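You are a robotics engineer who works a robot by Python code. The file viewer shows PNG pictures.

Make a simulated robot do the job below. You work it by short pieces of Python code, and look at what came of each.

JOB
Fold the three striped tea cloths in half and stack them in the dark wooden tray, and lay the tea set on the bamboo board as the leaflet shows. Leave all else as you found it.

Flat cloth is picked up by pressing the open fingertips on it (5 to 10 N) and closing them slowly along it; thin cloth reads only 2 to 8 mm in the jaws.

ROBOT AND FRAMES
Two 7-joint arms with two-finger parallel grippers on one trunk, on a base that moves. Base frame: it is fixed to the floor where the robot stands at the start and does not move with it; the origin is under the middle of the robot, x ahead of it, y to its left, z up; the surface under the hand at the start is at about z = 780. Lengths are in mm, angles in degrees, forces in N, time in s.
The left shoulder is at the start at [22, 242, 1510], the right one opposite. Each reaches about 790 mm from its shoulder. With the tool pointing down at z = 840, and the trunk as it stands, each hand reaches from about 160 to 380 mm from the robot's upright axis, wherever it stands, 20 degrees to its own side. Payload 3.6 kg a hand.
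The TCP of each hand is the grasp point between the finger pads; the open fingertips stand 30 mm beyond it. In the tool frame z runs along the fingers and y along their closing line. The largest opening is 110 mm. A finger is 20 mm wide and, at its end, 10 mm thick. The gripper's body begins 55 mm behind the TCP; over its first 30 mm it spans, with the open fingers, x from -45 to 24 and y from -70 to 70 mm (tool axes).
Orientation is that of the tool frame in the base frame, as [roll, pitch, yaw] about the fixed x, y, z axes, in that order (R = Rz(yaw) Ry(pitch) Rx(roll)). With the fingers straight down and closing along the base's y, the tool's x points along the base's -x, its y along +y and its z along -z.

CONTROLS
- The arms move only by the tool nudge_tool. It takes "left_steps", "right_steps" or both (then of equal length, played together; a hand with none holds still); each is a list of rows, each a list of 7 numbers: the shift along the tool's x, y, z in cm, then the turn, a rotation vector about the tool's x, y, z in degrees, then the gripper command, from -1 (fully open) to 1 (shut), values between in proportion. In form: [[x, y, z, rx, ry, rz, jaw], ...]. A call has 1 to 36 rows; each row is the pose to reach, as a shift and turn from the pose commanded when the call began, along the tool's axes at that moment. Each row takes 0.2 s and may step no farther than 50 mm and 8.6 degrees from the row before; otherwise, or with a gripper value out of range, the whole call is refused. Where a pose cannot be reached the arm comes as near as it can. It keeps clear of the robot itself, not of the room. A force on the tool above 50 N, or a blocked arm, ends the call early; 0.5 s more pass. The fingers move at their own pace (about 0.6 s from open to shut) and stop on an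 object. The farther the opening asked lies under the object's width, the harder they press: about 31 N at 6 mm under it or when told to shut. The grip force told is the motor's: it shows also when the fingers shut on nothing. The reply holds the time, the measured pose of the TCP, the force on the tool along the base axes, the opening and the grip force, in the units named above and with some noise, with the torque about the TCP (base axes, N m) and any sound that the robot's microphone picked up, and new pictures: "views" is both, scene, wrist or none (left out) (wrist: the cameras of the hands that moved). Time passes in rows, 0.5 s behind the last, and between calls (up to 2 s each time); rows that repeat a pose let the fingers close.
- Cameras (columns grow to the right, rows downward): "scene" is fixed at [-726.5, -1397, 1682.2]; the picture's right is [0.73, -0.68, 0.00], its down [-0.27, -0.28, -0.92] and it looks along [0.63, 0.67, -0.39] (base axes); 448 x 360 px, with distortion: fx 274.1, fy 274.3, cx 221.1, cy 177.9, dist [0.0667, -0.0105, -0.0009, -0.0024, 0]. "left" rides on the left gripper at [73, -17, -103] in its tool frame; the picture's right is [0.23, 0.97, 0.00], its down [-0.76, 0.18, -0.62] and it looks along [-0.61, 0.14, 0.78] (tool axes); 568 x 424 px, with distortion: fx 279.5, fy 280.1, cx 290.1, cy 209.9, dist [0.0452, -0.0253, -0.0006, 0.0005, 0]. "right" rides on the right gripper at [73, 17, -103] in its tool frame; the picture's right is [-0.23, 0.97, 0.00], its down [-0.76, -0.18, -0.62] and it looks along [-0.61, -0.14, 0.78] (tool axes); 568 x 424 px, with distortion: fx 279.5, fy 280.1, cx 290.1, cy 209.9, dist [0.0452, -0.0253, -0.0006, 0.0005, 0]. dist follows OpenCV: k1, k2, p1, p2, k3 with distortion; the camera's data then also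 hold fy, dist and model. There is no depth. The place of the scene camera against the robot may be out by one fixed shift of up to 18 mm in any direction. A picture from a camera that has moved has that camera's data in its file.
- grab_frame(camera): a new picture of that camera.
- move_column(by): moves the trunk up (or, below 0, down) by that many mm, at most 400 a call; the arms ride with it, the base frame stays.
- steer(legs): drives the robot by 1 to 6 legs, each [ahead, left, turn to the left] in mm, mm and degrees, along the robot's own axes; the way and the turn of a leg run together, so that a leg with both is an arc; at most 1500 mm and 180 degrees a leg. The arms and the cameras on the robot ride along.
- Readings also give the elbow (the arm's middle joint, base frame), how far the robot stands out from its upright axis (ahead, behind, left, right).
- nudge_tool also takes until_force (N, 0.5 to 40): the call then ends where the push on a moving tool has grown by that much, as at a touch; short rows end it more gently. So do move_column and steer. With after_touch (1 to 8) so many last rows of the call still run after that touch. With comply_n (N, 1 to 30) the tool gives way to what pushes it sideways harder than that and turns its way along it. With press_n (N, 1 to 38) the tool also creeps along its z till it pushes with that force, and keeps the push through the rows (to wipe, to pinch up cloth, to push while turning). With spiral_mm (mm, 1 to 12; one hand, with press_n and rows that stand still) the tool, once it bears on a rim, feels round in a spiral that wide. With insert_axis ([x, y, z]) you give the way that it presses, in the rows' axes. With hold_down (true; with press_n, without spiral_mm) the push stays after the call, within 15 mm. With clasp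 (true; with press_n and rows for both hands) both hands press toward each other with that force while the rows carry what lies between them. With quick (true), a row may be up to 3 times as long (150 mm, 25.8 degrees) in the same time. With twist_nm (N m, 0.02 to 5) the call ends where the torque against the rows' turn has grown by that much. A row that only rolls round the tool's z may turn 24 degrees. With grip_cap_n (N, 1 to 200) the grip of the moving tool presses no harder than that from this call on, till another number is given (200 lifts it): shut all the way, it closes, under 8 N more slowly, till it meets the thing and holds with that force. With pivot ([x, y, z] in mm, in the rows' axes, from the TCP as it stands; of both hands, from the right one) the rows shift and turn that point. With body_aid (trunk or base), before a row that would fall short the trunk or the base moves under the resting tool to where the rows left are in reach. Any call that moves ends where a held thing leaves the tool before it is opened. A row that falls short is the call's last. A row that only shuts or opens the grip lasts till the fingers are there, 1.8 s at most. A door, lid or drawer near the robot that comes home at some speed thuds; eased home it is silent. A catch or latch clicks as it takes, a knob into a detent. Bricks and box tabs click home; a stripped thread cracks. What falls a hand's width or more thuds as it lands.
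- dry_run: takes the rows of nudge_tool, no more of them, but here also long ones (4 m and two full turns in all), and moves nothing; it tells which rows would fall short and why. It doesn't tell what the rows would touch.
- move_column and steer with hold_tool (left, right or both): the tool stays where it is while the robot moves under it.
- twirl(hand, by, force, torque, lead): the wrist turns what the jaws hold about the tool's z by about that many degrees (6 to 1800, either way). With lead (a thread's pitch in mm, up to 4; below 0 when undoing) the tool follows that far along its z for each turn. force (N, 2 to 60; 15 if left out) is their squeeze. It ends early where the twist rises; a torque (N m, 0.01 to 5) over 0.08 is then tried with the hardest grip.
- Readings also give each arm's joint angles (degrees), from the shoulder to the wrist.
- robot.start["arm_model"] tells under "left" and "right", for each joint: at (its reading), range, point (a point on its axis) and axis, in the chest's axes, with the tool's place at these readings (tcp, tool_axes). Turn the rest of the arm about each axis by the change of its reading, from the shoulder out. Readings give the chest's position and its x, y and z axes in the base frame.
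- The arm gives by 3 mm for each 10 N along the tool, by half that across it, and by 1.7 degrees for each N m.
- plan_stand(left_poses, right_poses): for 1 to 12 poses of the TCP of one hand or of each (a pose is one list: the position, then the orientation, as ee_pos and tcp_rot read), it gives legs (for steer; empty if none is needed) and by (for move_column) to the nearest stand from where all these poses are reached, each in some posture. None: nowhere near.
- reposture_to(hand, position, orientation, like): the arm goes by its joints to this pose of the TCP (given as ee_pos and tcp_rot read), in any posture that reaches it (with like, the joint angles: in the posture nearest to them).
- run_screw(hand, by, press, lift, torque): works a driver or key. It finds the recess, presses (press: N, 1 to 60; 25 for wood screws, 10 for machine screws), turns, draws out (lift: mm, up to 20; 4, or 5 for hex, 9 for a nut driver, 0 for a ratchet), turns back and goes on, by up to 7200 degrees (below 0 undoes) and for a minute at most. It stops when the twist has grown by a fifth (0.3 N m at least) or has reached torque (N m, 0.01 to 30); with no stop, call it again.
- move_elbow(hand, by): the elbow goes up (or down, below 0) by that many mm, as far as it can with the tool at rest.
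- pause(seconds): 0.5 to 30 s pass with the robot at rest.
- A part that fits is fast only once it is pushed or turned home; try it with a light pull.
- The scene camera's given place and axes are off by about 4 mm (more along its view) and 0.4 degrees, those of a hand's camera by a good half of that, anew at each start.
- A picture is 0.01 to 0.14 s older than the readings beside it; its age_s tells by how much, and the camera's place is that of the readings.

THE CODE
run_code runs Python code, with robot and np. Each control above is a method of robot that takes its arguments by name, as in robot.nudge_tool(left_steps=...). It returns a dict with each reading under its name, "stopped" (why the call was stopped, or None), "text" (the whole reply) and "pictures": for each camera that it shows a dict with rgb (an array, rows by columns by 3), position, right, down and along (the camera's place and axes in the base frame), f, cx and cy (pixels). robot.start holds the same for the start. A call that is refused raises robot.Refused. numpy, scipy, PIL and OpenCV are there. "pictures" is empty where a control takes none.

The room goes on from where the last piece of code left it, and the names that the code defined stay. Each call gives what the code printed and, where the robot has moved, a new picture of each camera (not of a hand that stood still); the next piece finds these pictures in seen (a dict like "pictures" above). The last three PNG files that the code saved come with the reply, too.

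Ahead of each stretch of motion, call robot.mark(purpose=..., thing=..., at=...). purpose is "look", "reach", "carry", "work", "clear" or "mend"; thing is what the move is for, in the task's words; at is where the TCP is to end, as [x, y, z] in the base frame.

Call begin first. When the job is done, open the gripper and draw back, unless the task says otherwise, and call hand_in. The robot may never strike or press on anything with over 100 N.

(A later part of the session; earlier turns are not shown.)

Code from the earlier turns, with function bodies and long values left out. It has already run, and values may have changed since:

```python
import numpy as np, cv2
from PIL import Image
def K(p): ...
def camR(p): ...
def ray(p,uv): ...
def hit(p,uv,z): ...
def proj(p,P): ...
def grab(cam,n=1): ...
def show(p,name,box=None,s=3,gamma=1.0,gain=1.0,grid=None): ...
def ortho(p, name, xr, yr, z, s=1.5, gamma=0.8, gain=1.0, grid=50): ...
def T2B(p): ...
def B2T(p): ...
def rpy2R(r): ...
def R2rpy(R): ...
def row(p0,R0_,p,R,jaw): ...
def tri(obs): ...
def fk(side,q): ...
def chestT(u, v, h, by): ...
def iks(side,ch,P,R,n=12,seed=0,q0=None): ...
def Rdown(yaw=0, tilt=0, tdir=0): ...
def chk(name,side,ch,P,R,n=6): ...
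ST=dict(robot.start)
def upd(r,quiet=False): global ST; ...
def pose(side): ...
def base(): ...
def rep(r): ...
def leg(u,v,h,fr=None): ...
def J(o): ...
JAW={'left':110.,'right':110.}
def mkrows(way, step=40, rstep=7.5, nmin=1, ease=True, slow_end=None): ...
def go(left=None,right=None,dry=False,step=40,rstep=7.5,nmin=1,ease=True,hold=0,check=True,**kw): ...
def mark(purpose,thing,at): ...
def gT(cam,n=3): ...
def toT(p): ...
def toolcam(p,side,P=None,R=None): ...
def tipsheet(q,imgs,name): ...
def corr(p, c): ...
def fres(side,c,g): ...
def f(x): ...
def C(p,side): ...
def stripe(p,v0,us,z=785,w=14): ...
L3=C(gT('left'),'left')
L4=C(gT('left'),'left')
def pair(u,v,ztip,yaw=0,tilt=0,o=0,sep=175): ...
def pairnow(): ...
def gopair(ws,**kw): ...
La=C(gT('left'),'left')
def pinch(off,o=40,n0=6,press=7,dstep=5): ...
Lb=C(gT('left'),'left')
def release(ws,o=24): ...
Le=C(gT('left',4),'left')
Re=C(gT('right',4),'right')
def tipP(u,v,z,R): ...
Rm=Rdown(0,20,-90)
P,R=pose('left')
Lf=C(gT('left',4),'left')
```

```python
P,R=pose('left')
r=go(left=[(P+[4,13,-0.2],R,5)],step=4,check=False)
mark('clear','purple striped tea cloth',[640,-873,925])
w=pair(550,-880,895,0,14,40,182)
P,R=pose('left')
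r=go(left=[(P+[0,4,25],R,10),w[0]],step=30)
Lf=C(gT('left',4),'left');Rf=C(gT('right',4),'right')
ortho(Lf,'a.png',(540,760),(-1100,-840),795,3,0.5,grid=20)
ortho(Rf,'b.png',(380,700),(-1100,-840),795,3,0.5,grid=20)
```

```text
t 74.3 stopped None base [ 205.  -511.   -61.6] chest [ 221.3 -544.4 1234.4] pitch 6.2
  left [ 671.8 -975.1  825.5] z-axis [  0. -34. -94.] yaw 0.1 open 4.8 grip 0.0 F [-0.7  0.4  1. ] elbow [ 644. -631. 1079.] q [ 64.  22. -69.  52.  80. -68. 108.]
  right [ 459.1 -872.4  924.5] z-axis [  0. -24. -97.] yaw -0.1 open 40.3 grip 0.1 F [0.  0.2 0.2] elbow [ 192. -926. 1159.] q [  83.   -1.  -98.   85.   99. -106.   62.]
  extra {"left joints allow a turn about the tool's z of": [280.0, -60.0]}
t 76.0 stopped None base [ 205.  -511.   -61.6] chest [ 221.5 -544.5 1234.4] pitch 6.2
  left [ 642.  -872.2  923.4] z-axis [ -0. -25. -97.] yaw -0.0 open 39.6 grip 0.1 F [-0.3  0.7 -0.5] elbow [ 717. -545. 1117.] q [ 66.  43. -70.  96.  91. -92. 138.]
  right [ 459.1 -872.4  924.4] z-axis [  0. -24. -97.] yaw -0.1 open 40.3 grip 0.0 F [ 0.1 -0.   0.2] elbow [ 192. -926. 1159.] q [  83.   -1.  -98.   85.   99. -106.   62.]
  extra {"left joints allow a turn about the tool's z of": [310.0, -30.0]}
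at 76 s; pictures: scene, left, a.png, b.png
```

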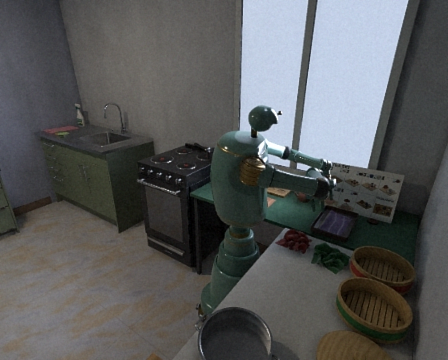

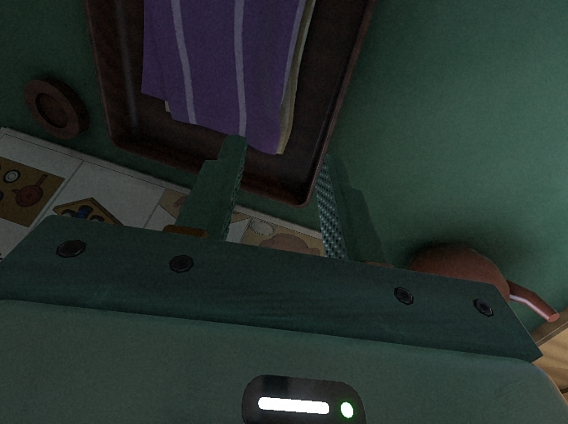

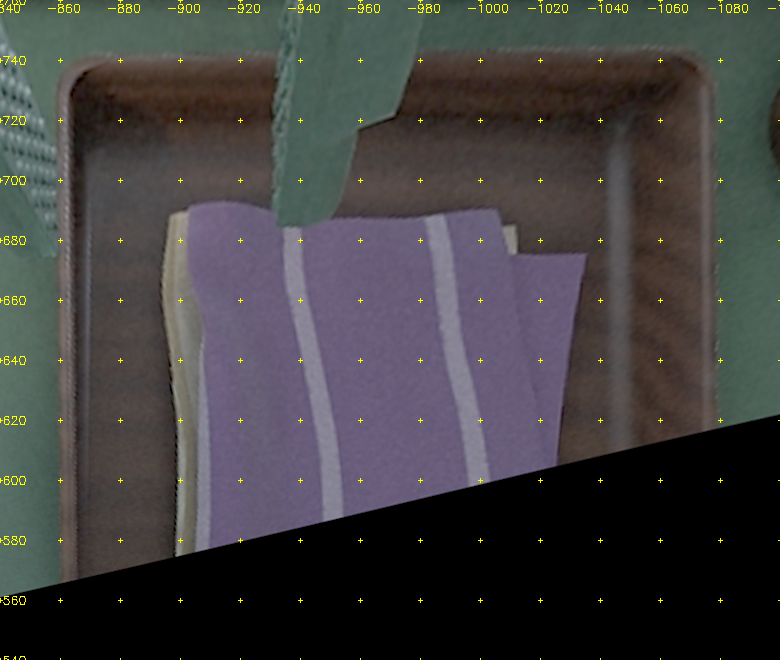

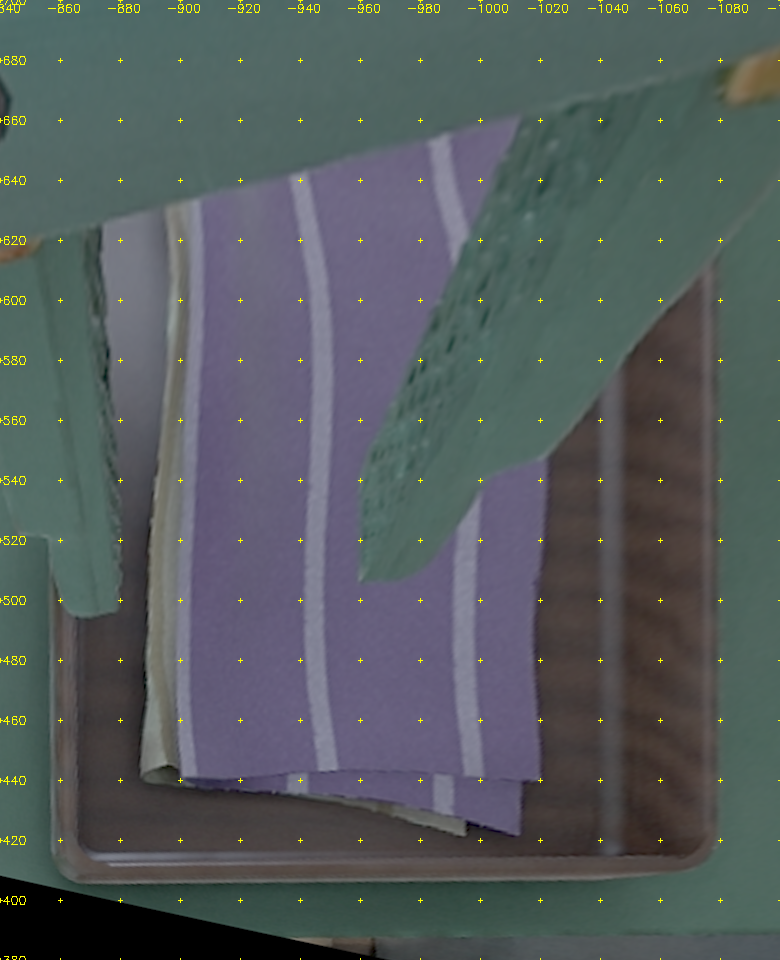

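```python
a=ortho(Lb,None,(560,690),(-850,-570),784,4,0.6,grid=None);b=ortho(La,None,(560,690),(-850,-570),784,4,0.6,grid=None)
for im in (a,b):
    for v in range(-850,-569,10): cv2.line(im,(int((-570-v)*4),0),(int((-570-v)*4),12 if v%50 else 30),(255,255,0),1)
Image.fromarray(np.vstack([b,a])).save('a.png')
a=ortho(L4,None,(560,690),(-250,30),784,4,0.6,grid=None);b=ortho(L3,None,(560,690),(-250,30),784,4,0.6,grid=None)
for im in (a,b):
    for v in range(-250,31,10): cv2.line(im,(int((30-v)*4),0),(int((30-v)*4),12 if v%50 else 30),(255,255,0),1)
Image.fromarray(np.vstack([b,a])).save('b.png')
ch=chestT(205,-511,-10,-276)
chk('orange','left',ch,[630,-410,813],Rdown());chk('orange','right',ch,[447,-403,813],Rdown())
```

```text
orange left 4 q [  10.  -12.   -3.  104.   43. -142.   65.] elbow [ 354. -357.  932.] elbow z 927 939
orange right 2 q [  23.  -15.  -76.   86.  147.  132. -158.] elbow [ 344. -670.  958.] elbow z 958 989
at 76 s; pictures: a.png, b.png
```

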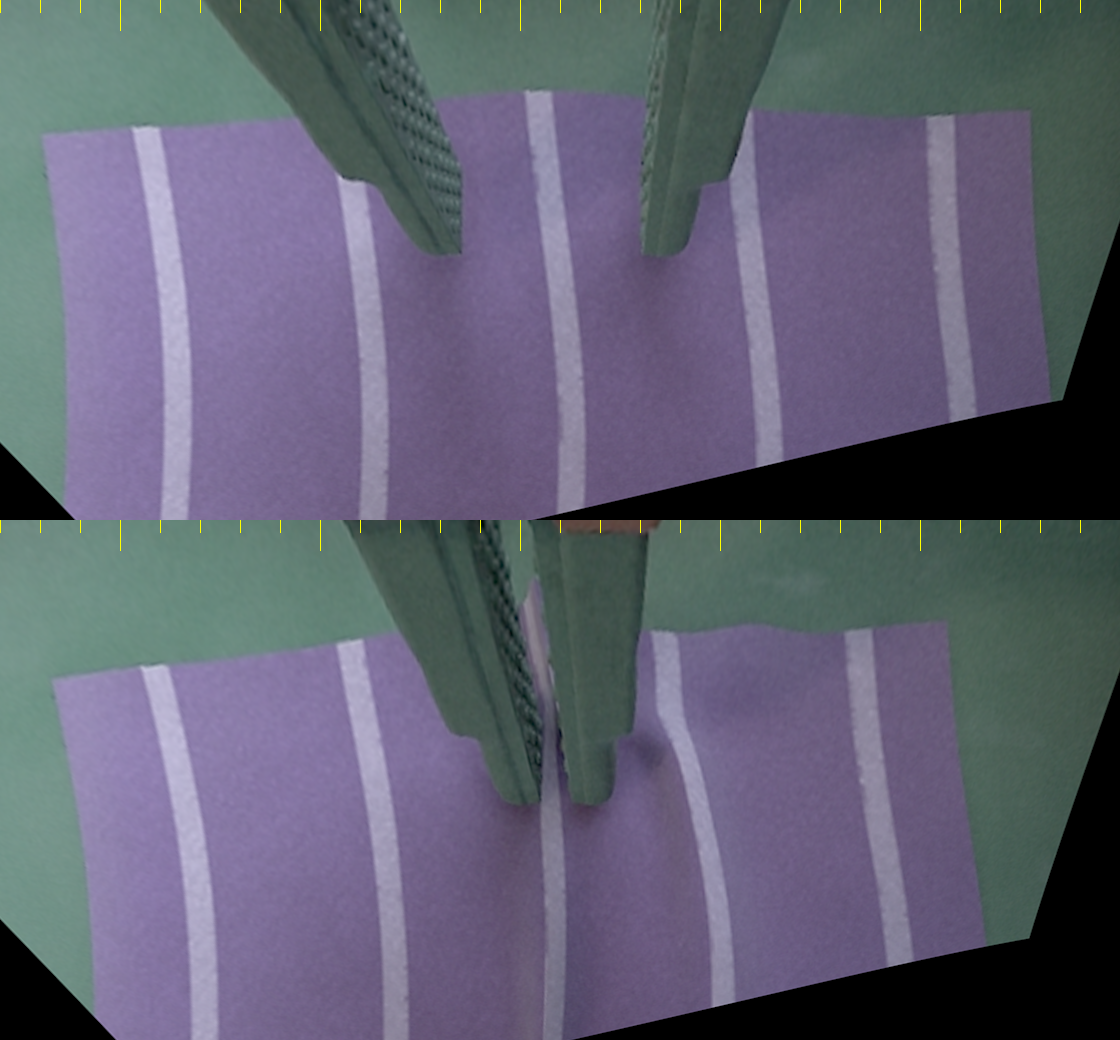

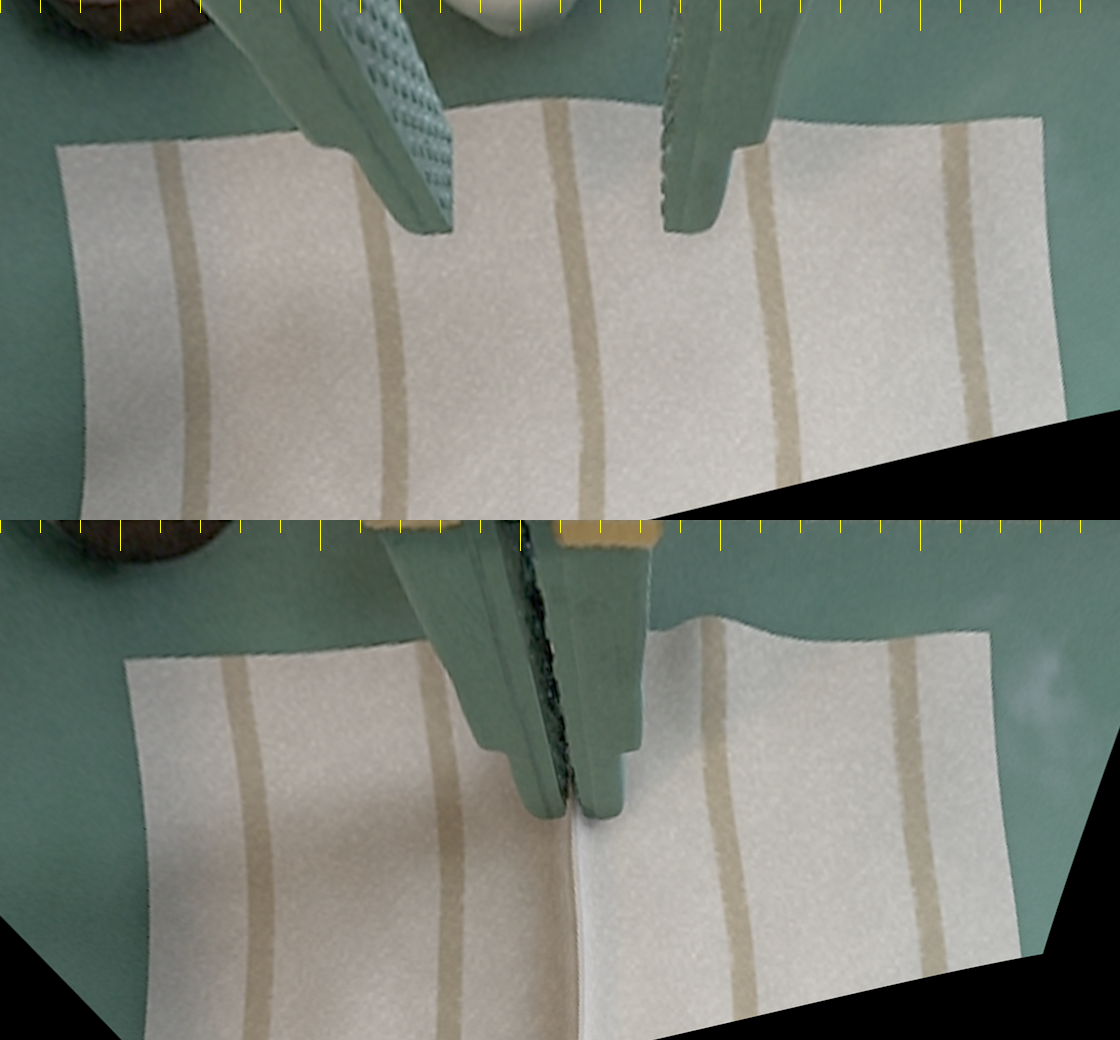

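```python
mark('reach','orange striped tea cloth',[630,-410,814])
r=upd(robot.steer(legs=[leg(203,-225,-61.6)]))
Lg=C(gT('left',4),'left');Rg=C(gT('right',4),'right')
ortho(Lg,'a.png',(500,900),(-850,-250),784,2.4,0.6)
ortho(Rg,'b.png',(380,700),(-700,-250),784,2.4,0.6)
```

```text
t 78.3 stopped None base [ 196.4 -219.9  -61.4] chest [ 217.3 -256.8 1234.3] pitch 6.3
  left [ 637.2 -584.7  923.2] z-axis [ -0. -24. -97.] yaw -0.0 open 39.6 grip 0.0 F [-0.6  0.7 -0.5] elbow [ 712. -257. 1118.] q [ 66.  43. -70.  96.  91. -92. 138.]
  right [ 455.2 -584.5  924.2] z-axis [  0. -24. -97.] yaw -0.1 open 40.3 grip 0.0 F [ 0.1 -0.   0.2] elbow [ 188. -638. 1159.] q [  83.   -1.  -98.   85.   99. -106.   62.]
at 78 s; pictures: scene, right, left, a.png, b.png
```

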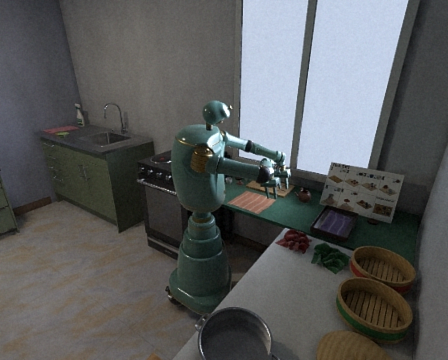

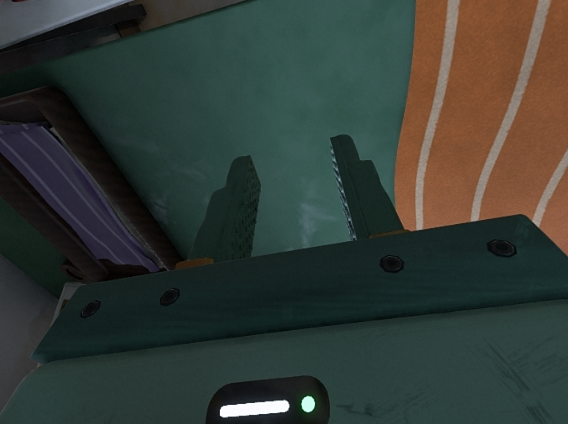

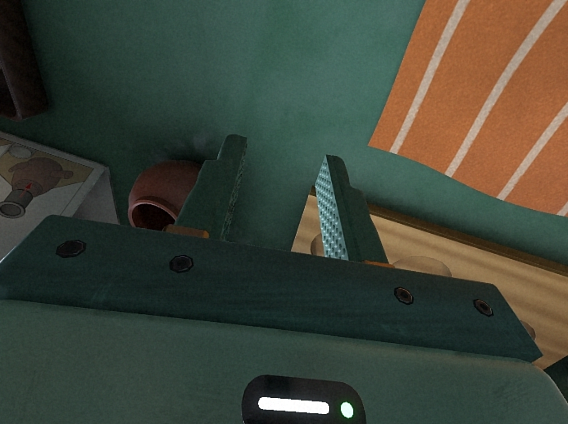

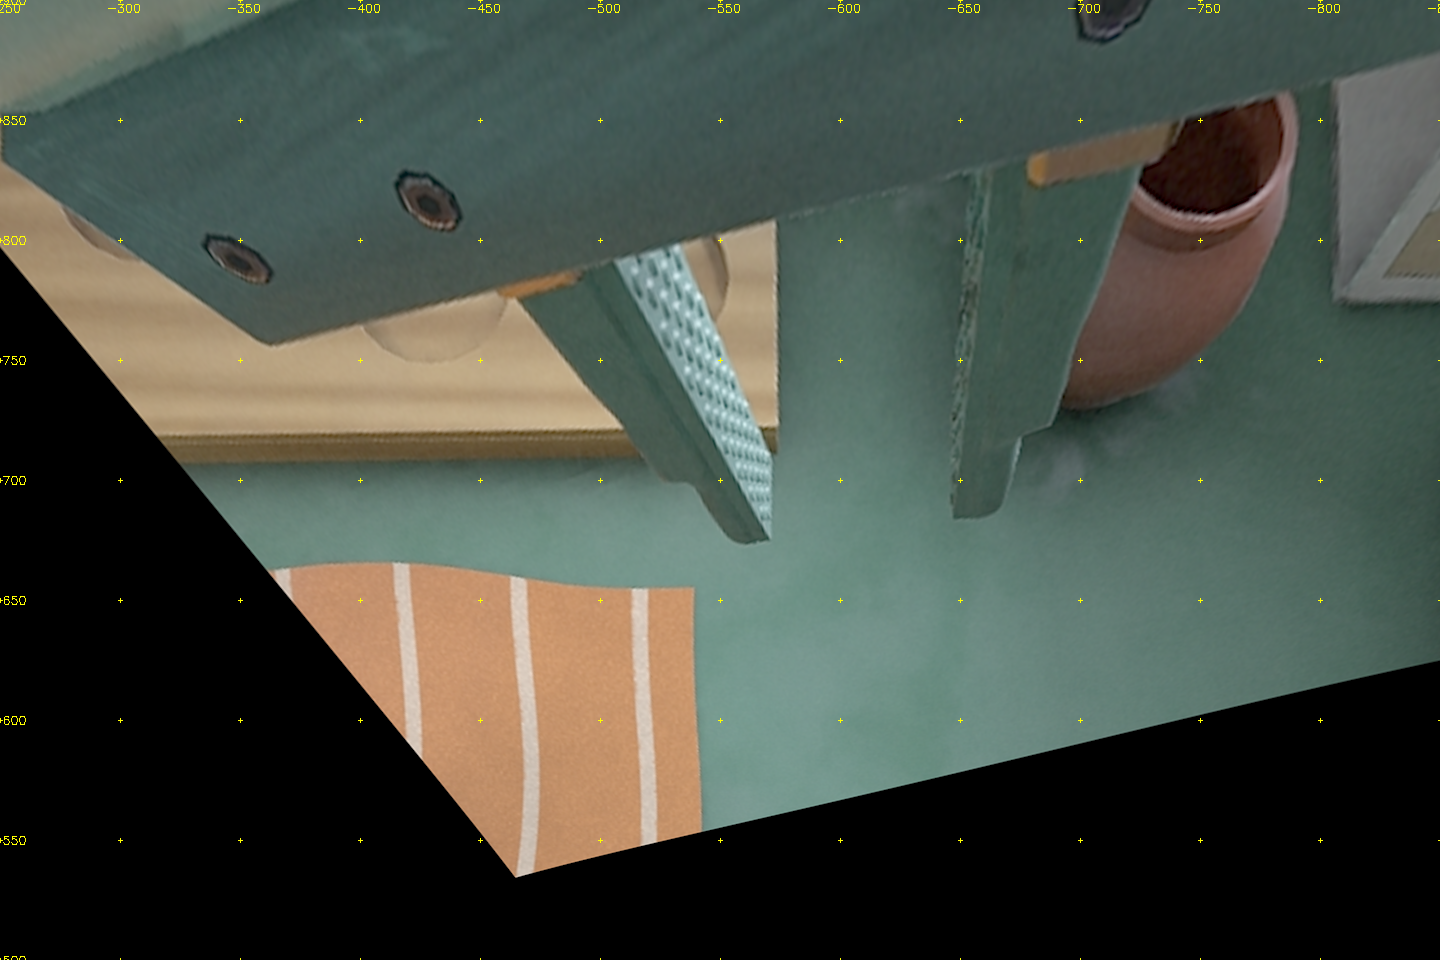

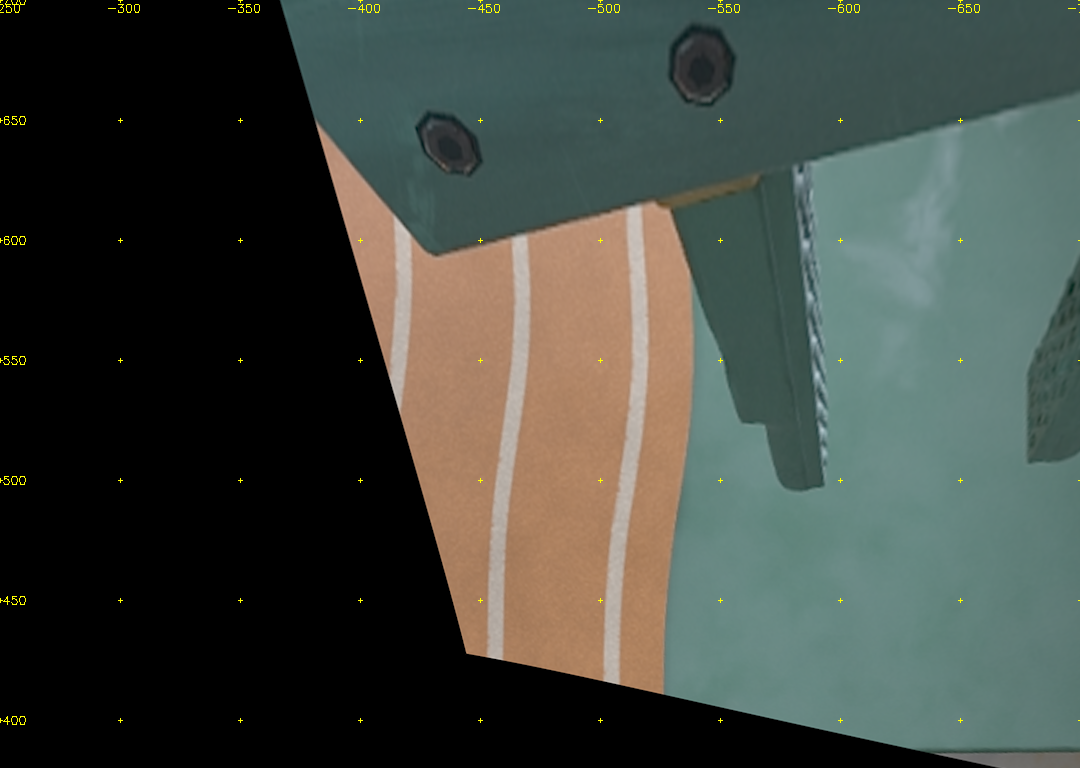

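```python
r=go(left=[([631,-440,895],Rdown(-2,3,-90),40),([631,-419,824],Rdown(-3),40)],right=[([447,-430,895],Rdown(-2,3,-90),40),([447,-407,824],Rdown(-3),40)],step=30)
Lh=C(gT('left'),'left');Rh=C(gT('right'),'right')
print(stripe(Lh,-419,[600,615,630,645,658],784,10),stripe(Rh,-407,[420,435,447,460],784,10))
print(B2T(ST['left_moment'])*100,B2T(ST['right_moment'])*100)
M0={s:np.array(ST[s+'_moment']) for s in ('left','right')}
```

```text
t 80.6 stopped None base [ 196.3 -220.3  -61.4] chest [ 217.1 -256.  1233.7] pitch 6.3
  left [ 630.9 -418.4  823.8] z-axis [  -0.   -0. -100.] yaw -2.8 open 39.6 grip 0.0 F [-0.6  0.2  0.3] elbow [ 726. -160. 1106.] q [ 52.  59. -77. 111.  85. -88. 138.]
  right [ 446.9 -406.5  823.8] z-axis [  -0.    0. -100.] yaw -3.1 open 40.3 grip 0.0 F [0.  0.  0.1] elbow [ 218. -571. 1079.] q [  67.  -12. -105.   84.   91.  -96.   73.]
  extra {"left joints allow a turn about the tool's z of": [310.0, -30.0], "right joints allow a turn about the tool's z of": [100.0, -240.0]}
[-420.2, -418.9, -417.9, -417.1, -415.9] [-404.8, -405.4, -405.4, -405.8]
[-2.6 -7.6  0. ] [0. 0. 1.]
at 81 s; pictures: scene, right, left
```

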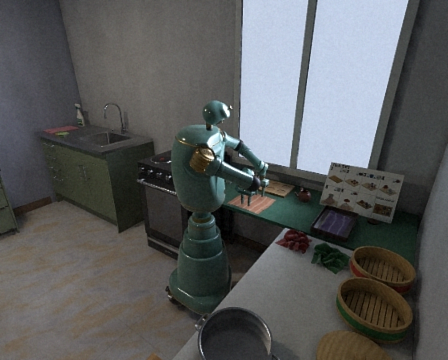

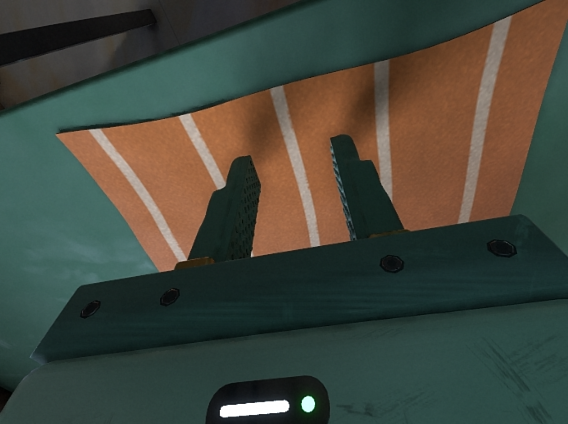

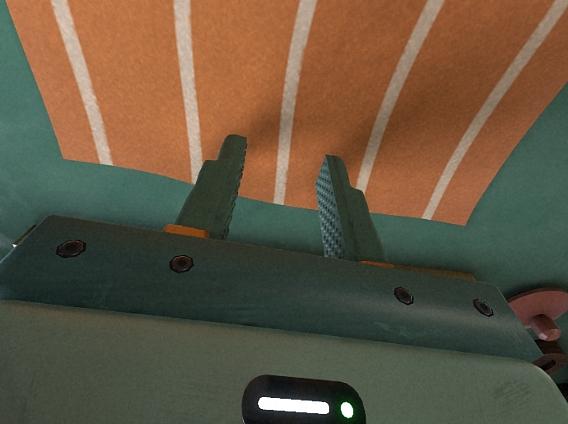

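```python
mark('work','orange striped tea cloth',[631,-417,814])
off={'left':(0,1.8,8),'right':(0,1,8)}
rows={s+'_steps':[[off[s][0]/10,off[s][1]/10,off[s][2]/10,0,0,0,J(40)]]*7 for s in off}
r=upd(robot.nudge_tool(**rows,press_n=8))
np.set_printoptions(precision=2)
for s in off:
    P,R=pose(s);print(s,R[:,2]*57.3,'dM tool (Nmm)',R.T@B2T(np.array(ST[s+'_moment'])-M0[s])*1000,'F tool',R.T@B2T(ST[s+'_ft_force']))
np.set_printoptions(precision=1)
```

```text
t 82.1 stopped None base [ 196.3 -220.3  -61.4] chest [ 216.1 -255.5 1233.8] pitch 6.2
  left [ 631.  -416.9  813.7] z-axis [  -0.   -1. -100.] yaw -2.8 open 39.6 grip 0.1 F [-0.2  1.9  6.5] elbow [ 724. -160. 1101.] q [ 51.  58. -78. 110.  84. -87. 138.]
  right [ 446.4 -405.9  812.9] z-axis [  -0.   -0. -100.] yaw -3.1 open 40.3 grip 0.0 F [-1.2 -1.5  7.7] elbow [ 216. -567. 1073.] q [  66.  -12. -106.   82.   89.  -94.   72.]
  extra {'left_mean force': [-0.32, 1.67, 7.52], 'right_mean force': [-0.64, -1.51, 7.22], "left joints allow a turn about the tool's z of": [310.0, -30.0], "right joints allow a turn about the tool's z of": [100.0, -240.0]}
left [ -0.01  -0.3  -57.3 ] dM tool (Nmm) [-21.29   6.72 -20.04] F tool [ 0.32  1.84 -6.51]
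right [ -0.   -0.  -57.3] dM tool (Nmm) [12.39 52.41 20.  ] F tool [ 1.14 -1.55 -7.7 ]
at 82 s; pictures: scene, right, left
```

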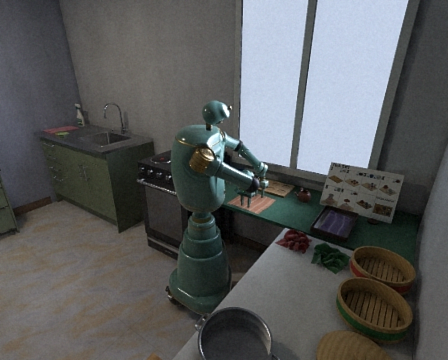

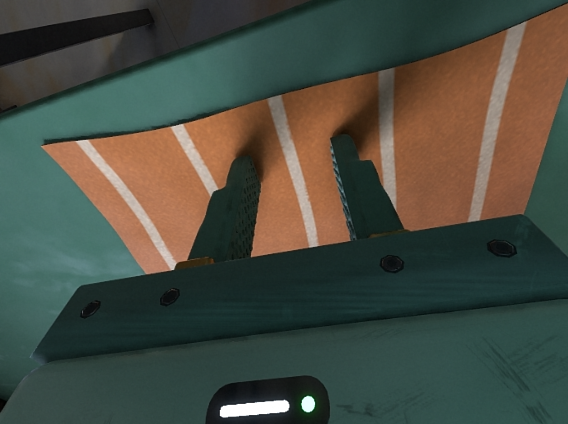

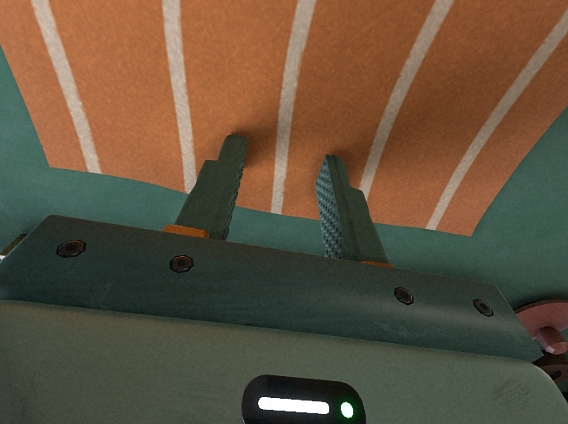

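```python
Li0=C(gT('left'),'left');Ri0=C(gT('right'),'right')
r=pinch({'left':(0,0,0),'right':(0,0,0)},n0=1,press=8)
Li=C(gT('left'),'left');Ri=C(gT('right'),'right')
def pp(ps,ur,vr,name):
    ims=[]
    for p in ps:
        im=ortho(p,None,ur,vr,784,4,0.6,grid=None)
        for v in range(vr[0],vr[1]+1,10): cv2.line(im,(int((vr[1]-v)*4),0),(int((vr[1]-v)*4),12 if v%50 else 30),(255,255,0),1)
        ims.append(im)
    Image.fromarray(np.vstack(ims)).save(name)
pp([Li0,Li],(570,690),(-560,-280),'a.png');pp([Ri0,Ri],(385,505),(-550,-260),'b.png')
```

```text
t 86.1 stopped None base [ 196.3 -220.3  -61.4] chest [ 216.5 -255.4 1233.8] pitch 6.2
  left [ 630.4 -417.   813.6] z-axis [   0.   -0. -100.] yaw -2.8 open 2.2 grip 31.5 F [-0.3  1.3  5.6] elbow [ 724. -160. 1101.] q [ 51.  58. -78. 110.  84. -87. 138.]
  right [ 447.  -404.5  812.7] z-axis [   0.   -0. -100.] yaw -3.0 open 2.2 grip 31.3 F [0.7 0.1 9.3] elbow [ 217. -566. 1073.] q [  66.  -12. -106.   82.   89.  -94.   72.]
  extra {'left_mean force': [-0.18, 0.58, 7.92], 'right_mean force': [-0.12, -0.46, 7.92], "left joints allow a turn about the tool's z of": [310.0, -30.0], "right joints allow a turn about the tool's z of": [100.0, -240.0]}
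at 86 s; pictures: scene, right, left, a.png, b.png
```

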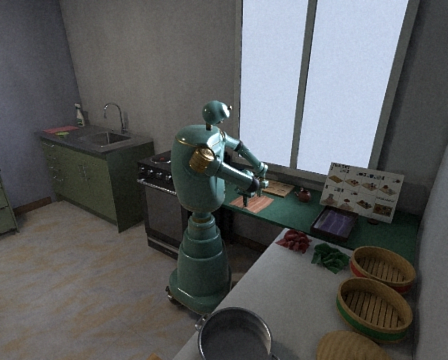

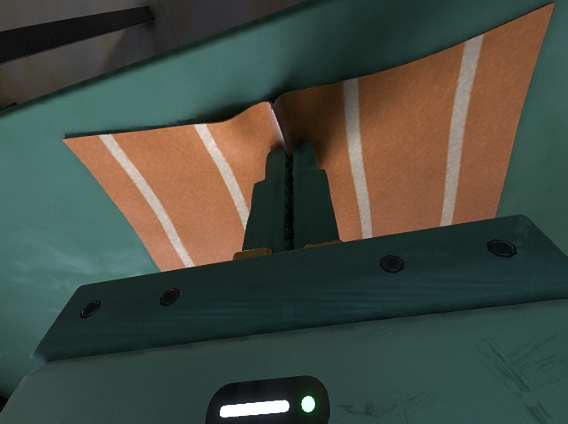

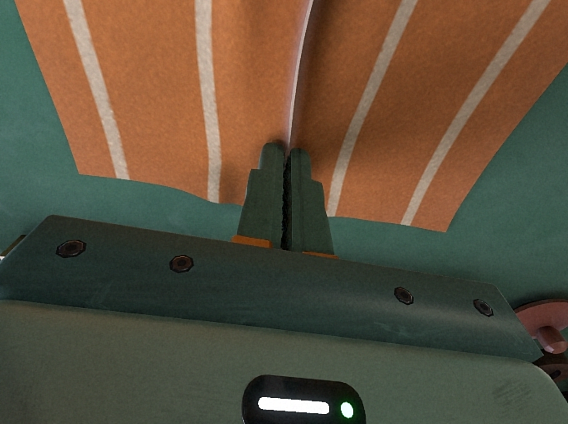

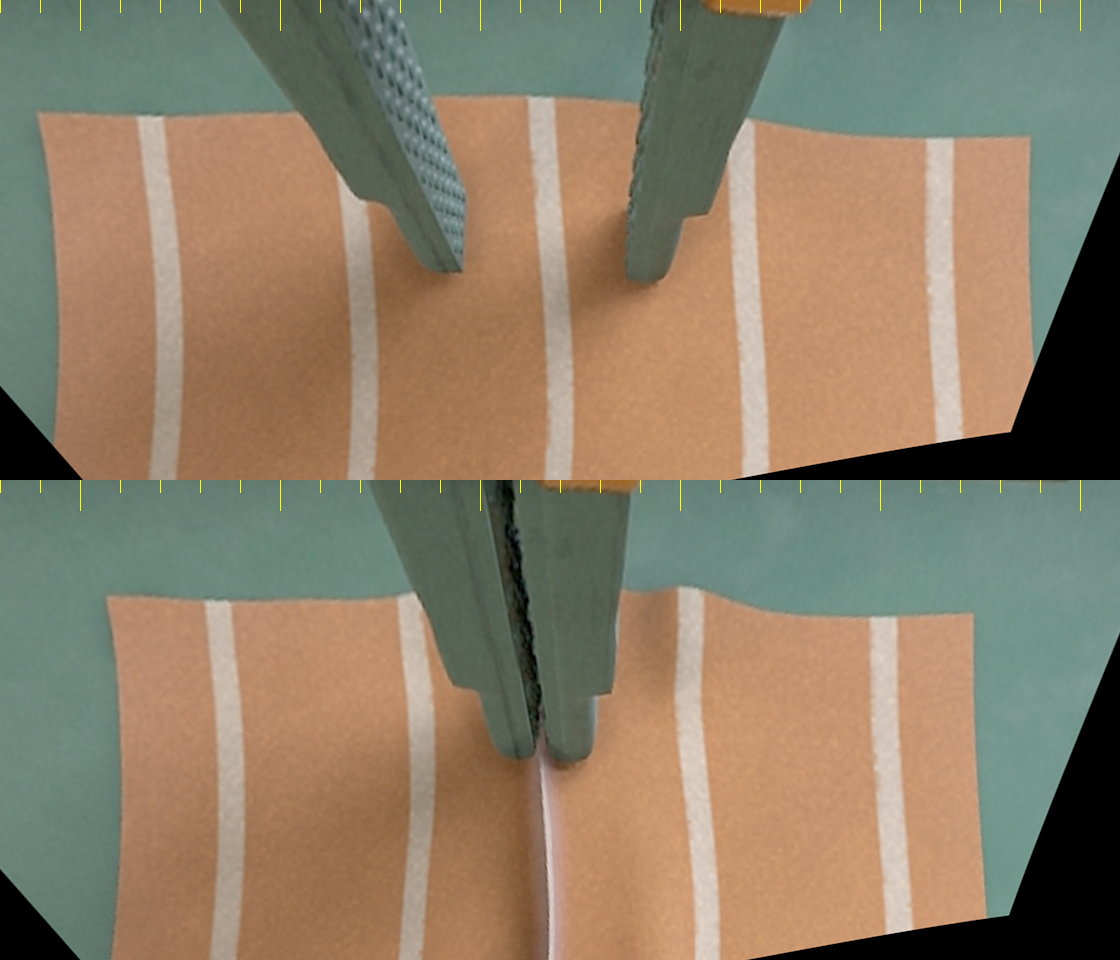

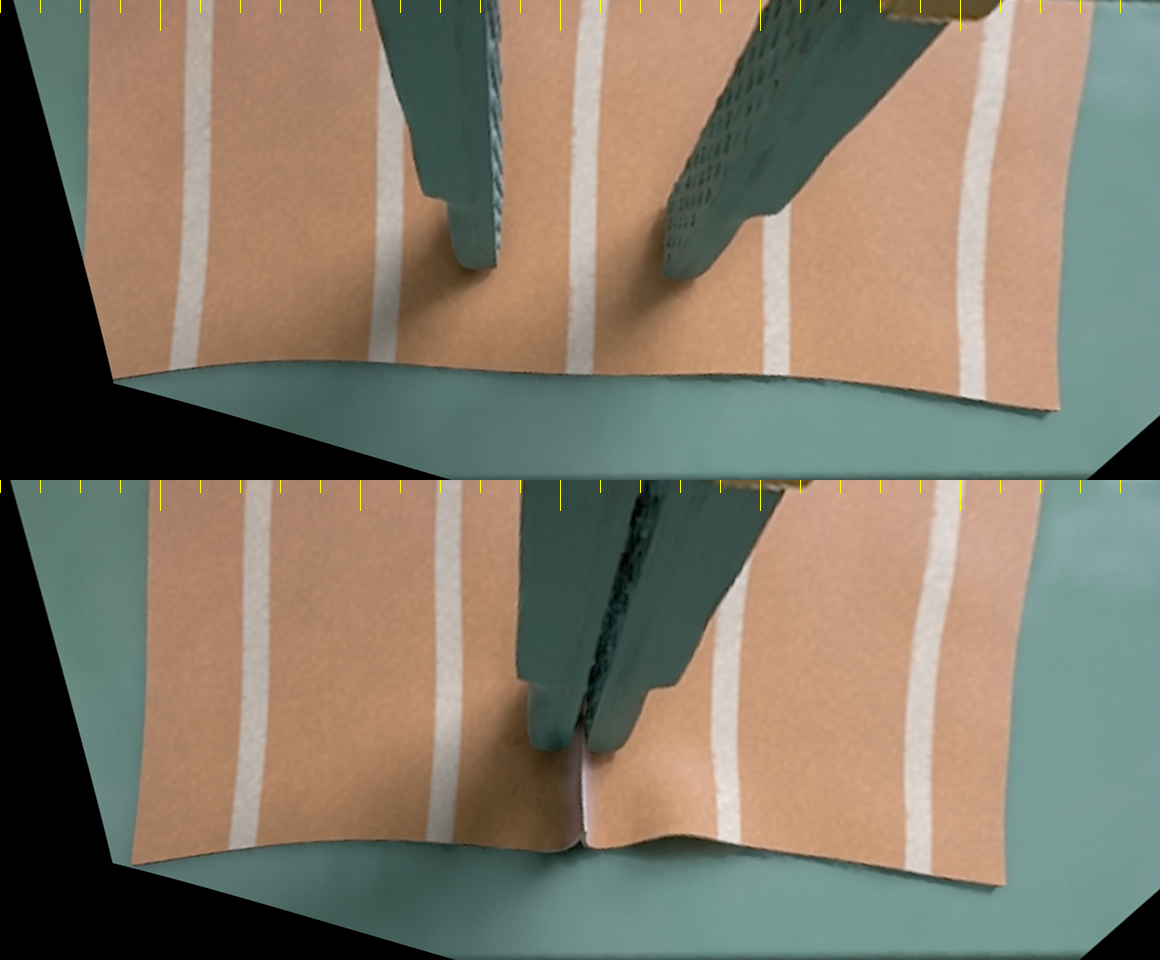

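```python
c,yw,sep=pairnow();print(c,yw,sep);sep-=1
mark('carry','orange striped tea cloth',[654,-898,841])
ws=[(c[0],c[1],820,yw,0,0,sep),(c[0],c[1]-3,900,yw/2,0,0,sep),(c[0]+4,c[1]-50,950,0,4,0,sep),(552,-600,960,0,16,0,sep)]
r=gopair(ws,step=22)
r=upd(robot.steer(legs=[leg(205,-513,-61.6)]))
c,yw,_=pairnow();print(c,yw)
r=gopair([(563,-1010,957,0,25,0,sep),(563,-1090,950,0,31,0,sep)],step=22)
Lj=C(gT('left',4),'left');Rj=C(gT('right',4),'right')
ortho(Lj,'a.png',(520,760),(-1180,-900),816,3,0.5,grid=20)
ortho(Rj,'b.png',(380,640),(-1180,-900),816,3,0.5,grid=20)
```

```text
[ 538.8 -410.9  783.2] -3.8799359944966465 183.81682104229455
t 90.5 stopped None base [ 196.3 -220.3  -61.4] chest [ 216.9 -256.1 1234.7] pitch 6.2
  left [ 644.2 -591.2  984.8] z-axis [ -1. -27. -96.] yaw -0.4 open 2.2 grip 31.5 F [-0.9  1.  -0.4] elbow [ 720. -261. 1143.] q [ 72.  44. -68.  98.  98. -98. 140.]
  right [ 460.6 -593.2  984.9] z-axis [ -0. -28. -96.] yaw -0.1 open 2.2 grip 30.8 F [0.3 0.4 0. ] elbow [ 191. -644. 1196.] q [  90.   -1.  -95.   87.  107. -113.   64.]
  extra {"left joints allow a turn about the tool's z of": [310.0, -30.0], "right joints allow a turn about the tool's z of": [140.0, -250.0]}
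t 94.4 stopped None base [ 203.9 -516.5  -61.8] chest [ 222.2 -550.3 1235. ] pitch 6.2
  left [ 647.6 -887.9  985. ] z-axis [ -1. -27. -96.] yaw -0.7 open 2.2 grip 31.1 F [-0.3  1.  -0.5] elbow [ 726. -558. 1144.] q [ 72.  44. -68.  98.  98. -98. 141.]
  right [ 464.5 -888.5  984.8] z-axis [ -0. -28. -96.] yaw -0.4 open 2.2 grip 30.8 F [0.1 0.2 0.1] elbow [ 195. -937. 1196.] q [  90.   -1.  -95.   87.  107. -113.   64.]
[ 555.9 -896.3  956. ] 0.25231757386690606
t 97.7 stopped None base [ 203.9 -516.2  -61.8] chest [ 222.3 -550.6 1234.9] pitch 6.2
  left [  654.5 -1075.4   975.9] z-axis [ -0. -52. -86.] yaw -0.0 open 2.2 grip 30.8 F [-1.2  1.7 -0.6] elbow [ 630. -688. 1139.] q [ 76.  14. -62.  48.  80. -73. 110.]
  right [  471.3 -1074.5   975.2] z-axis [  0. -51. -86.] yaw 0.1 open 2.2 grip 30.3 F [ 0.5  0.5 -0.1] elbow [ 186. -941. 1180.] q [ 87.   1. -93.  61.  83. -99.  33.]
  extra {"left joints allow a turn about the tool's z of": [280.0, -60.0], "right joints allow a turn about the tool's z of": [140.0, -200.0]}
at 98 s; pictures: scene, right, left, a.png, b.png
```

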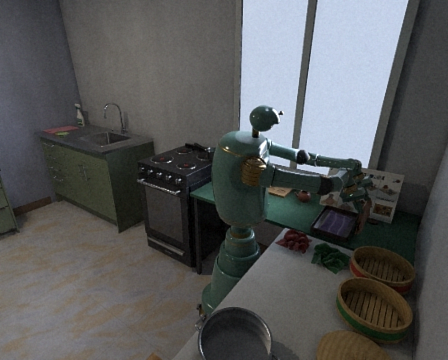

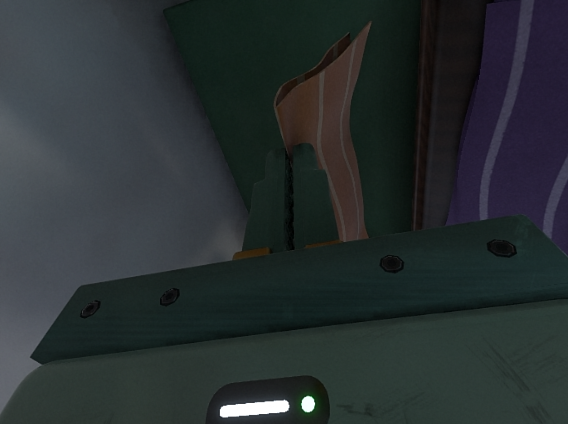

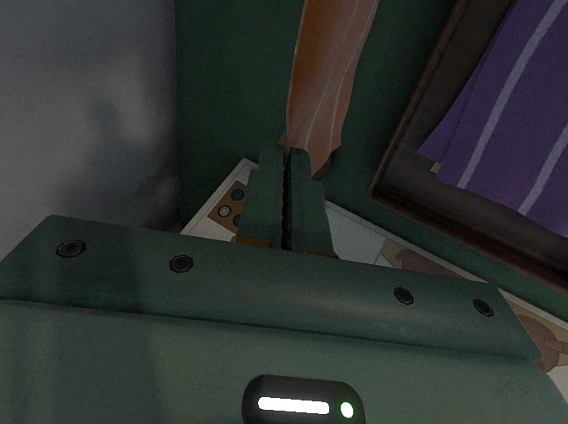

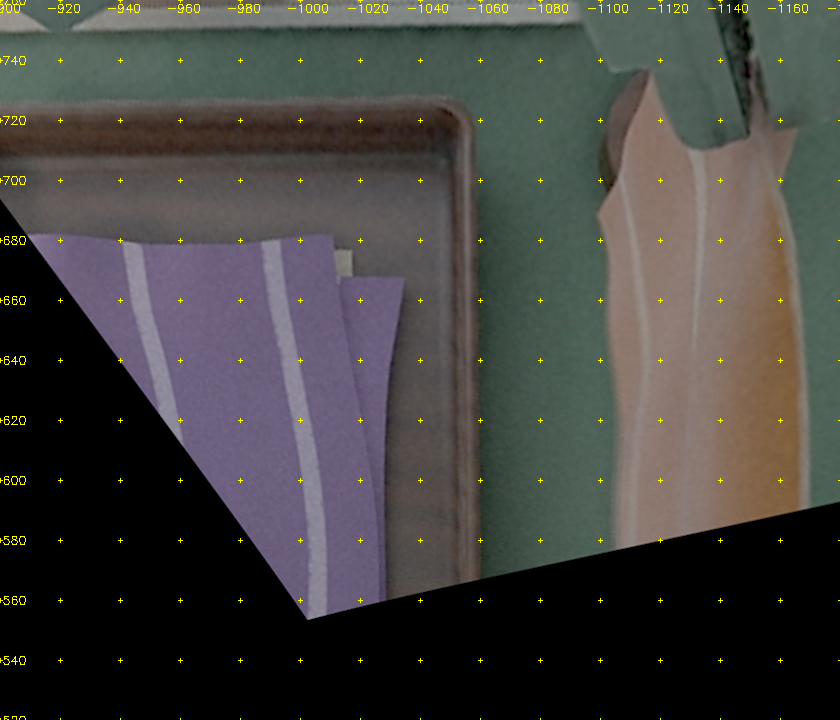

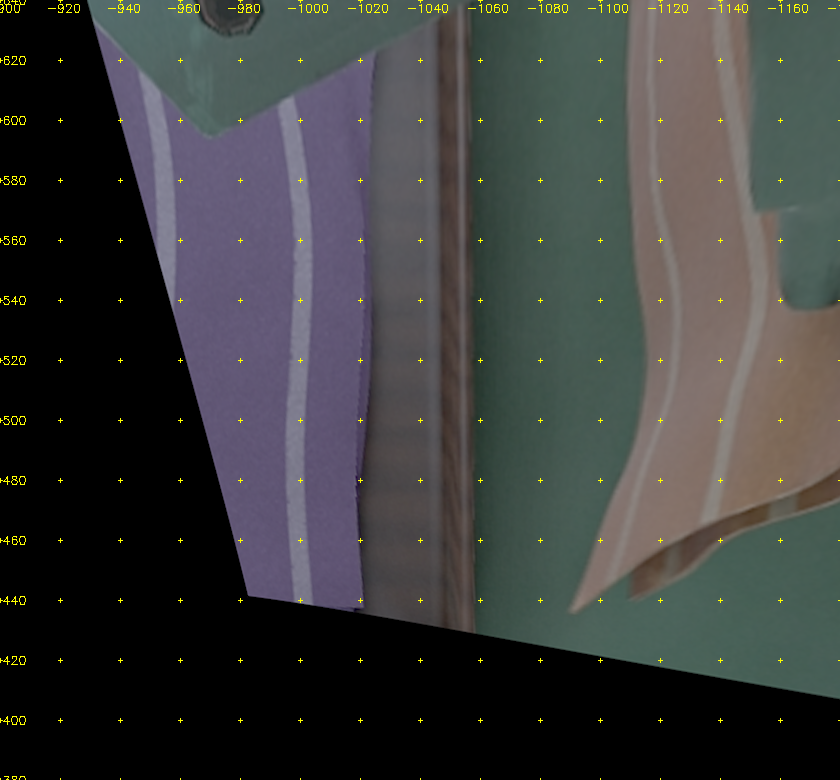

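```python
ws=[(563,-1084,915,0,30,0,sep),(563,-1062,900,0,30,0,sep),(563,-1020,883,0,30,0,sep),(563,-980,858,0,28,0,sep),(563,-945,833,0,25,0,sep),(563,-912,812,0,22,0,sep)]
r=gopair(ws,step=12)
Lk=C(gT('left',4),'left');Rk=C(gT('right',4),'right')
ortho(Lk,'a.png',(540,760),(-1100,-840),798,4,0.5,grid=20)
ortho(Rk,'b.png',(380,620),(-1100,-840),798,4,0.5,grid=20)
```

```text
t 104.5 stopped None base [ 203.9 -516.2  -61.8] chest [ 222.4 -550.4 1234.8] pitch 6.2
  left [ 655.  -900.2  840.1] z-axis [  0. -38. -93.] yaw 0.1 open 2.2 grip 30.9 F [-0.7  1.3 -0.5] elbow [ 696. -547. 1071.] q [ 55.  39. -67.  85.  74. -71. 125.]
  right [ 471.8 -901.8  841.2] z-axis [ -0. -38. -93.] yaw -0.0 open 2.2 grip 31.0 F [0.2 0.3 0.1] elbow [ 204. -897. 1101.] q [  72.   -6. -101.   71.   79. -101.   55.]
  extra {"left joints allow a turn about the tool's z of": [300.0, -50.0], "right joints allow a turn about the tool's z of": [120.0, -220.0]}
at 105 s; pictures: scene, right, left, a.png, b.png
```

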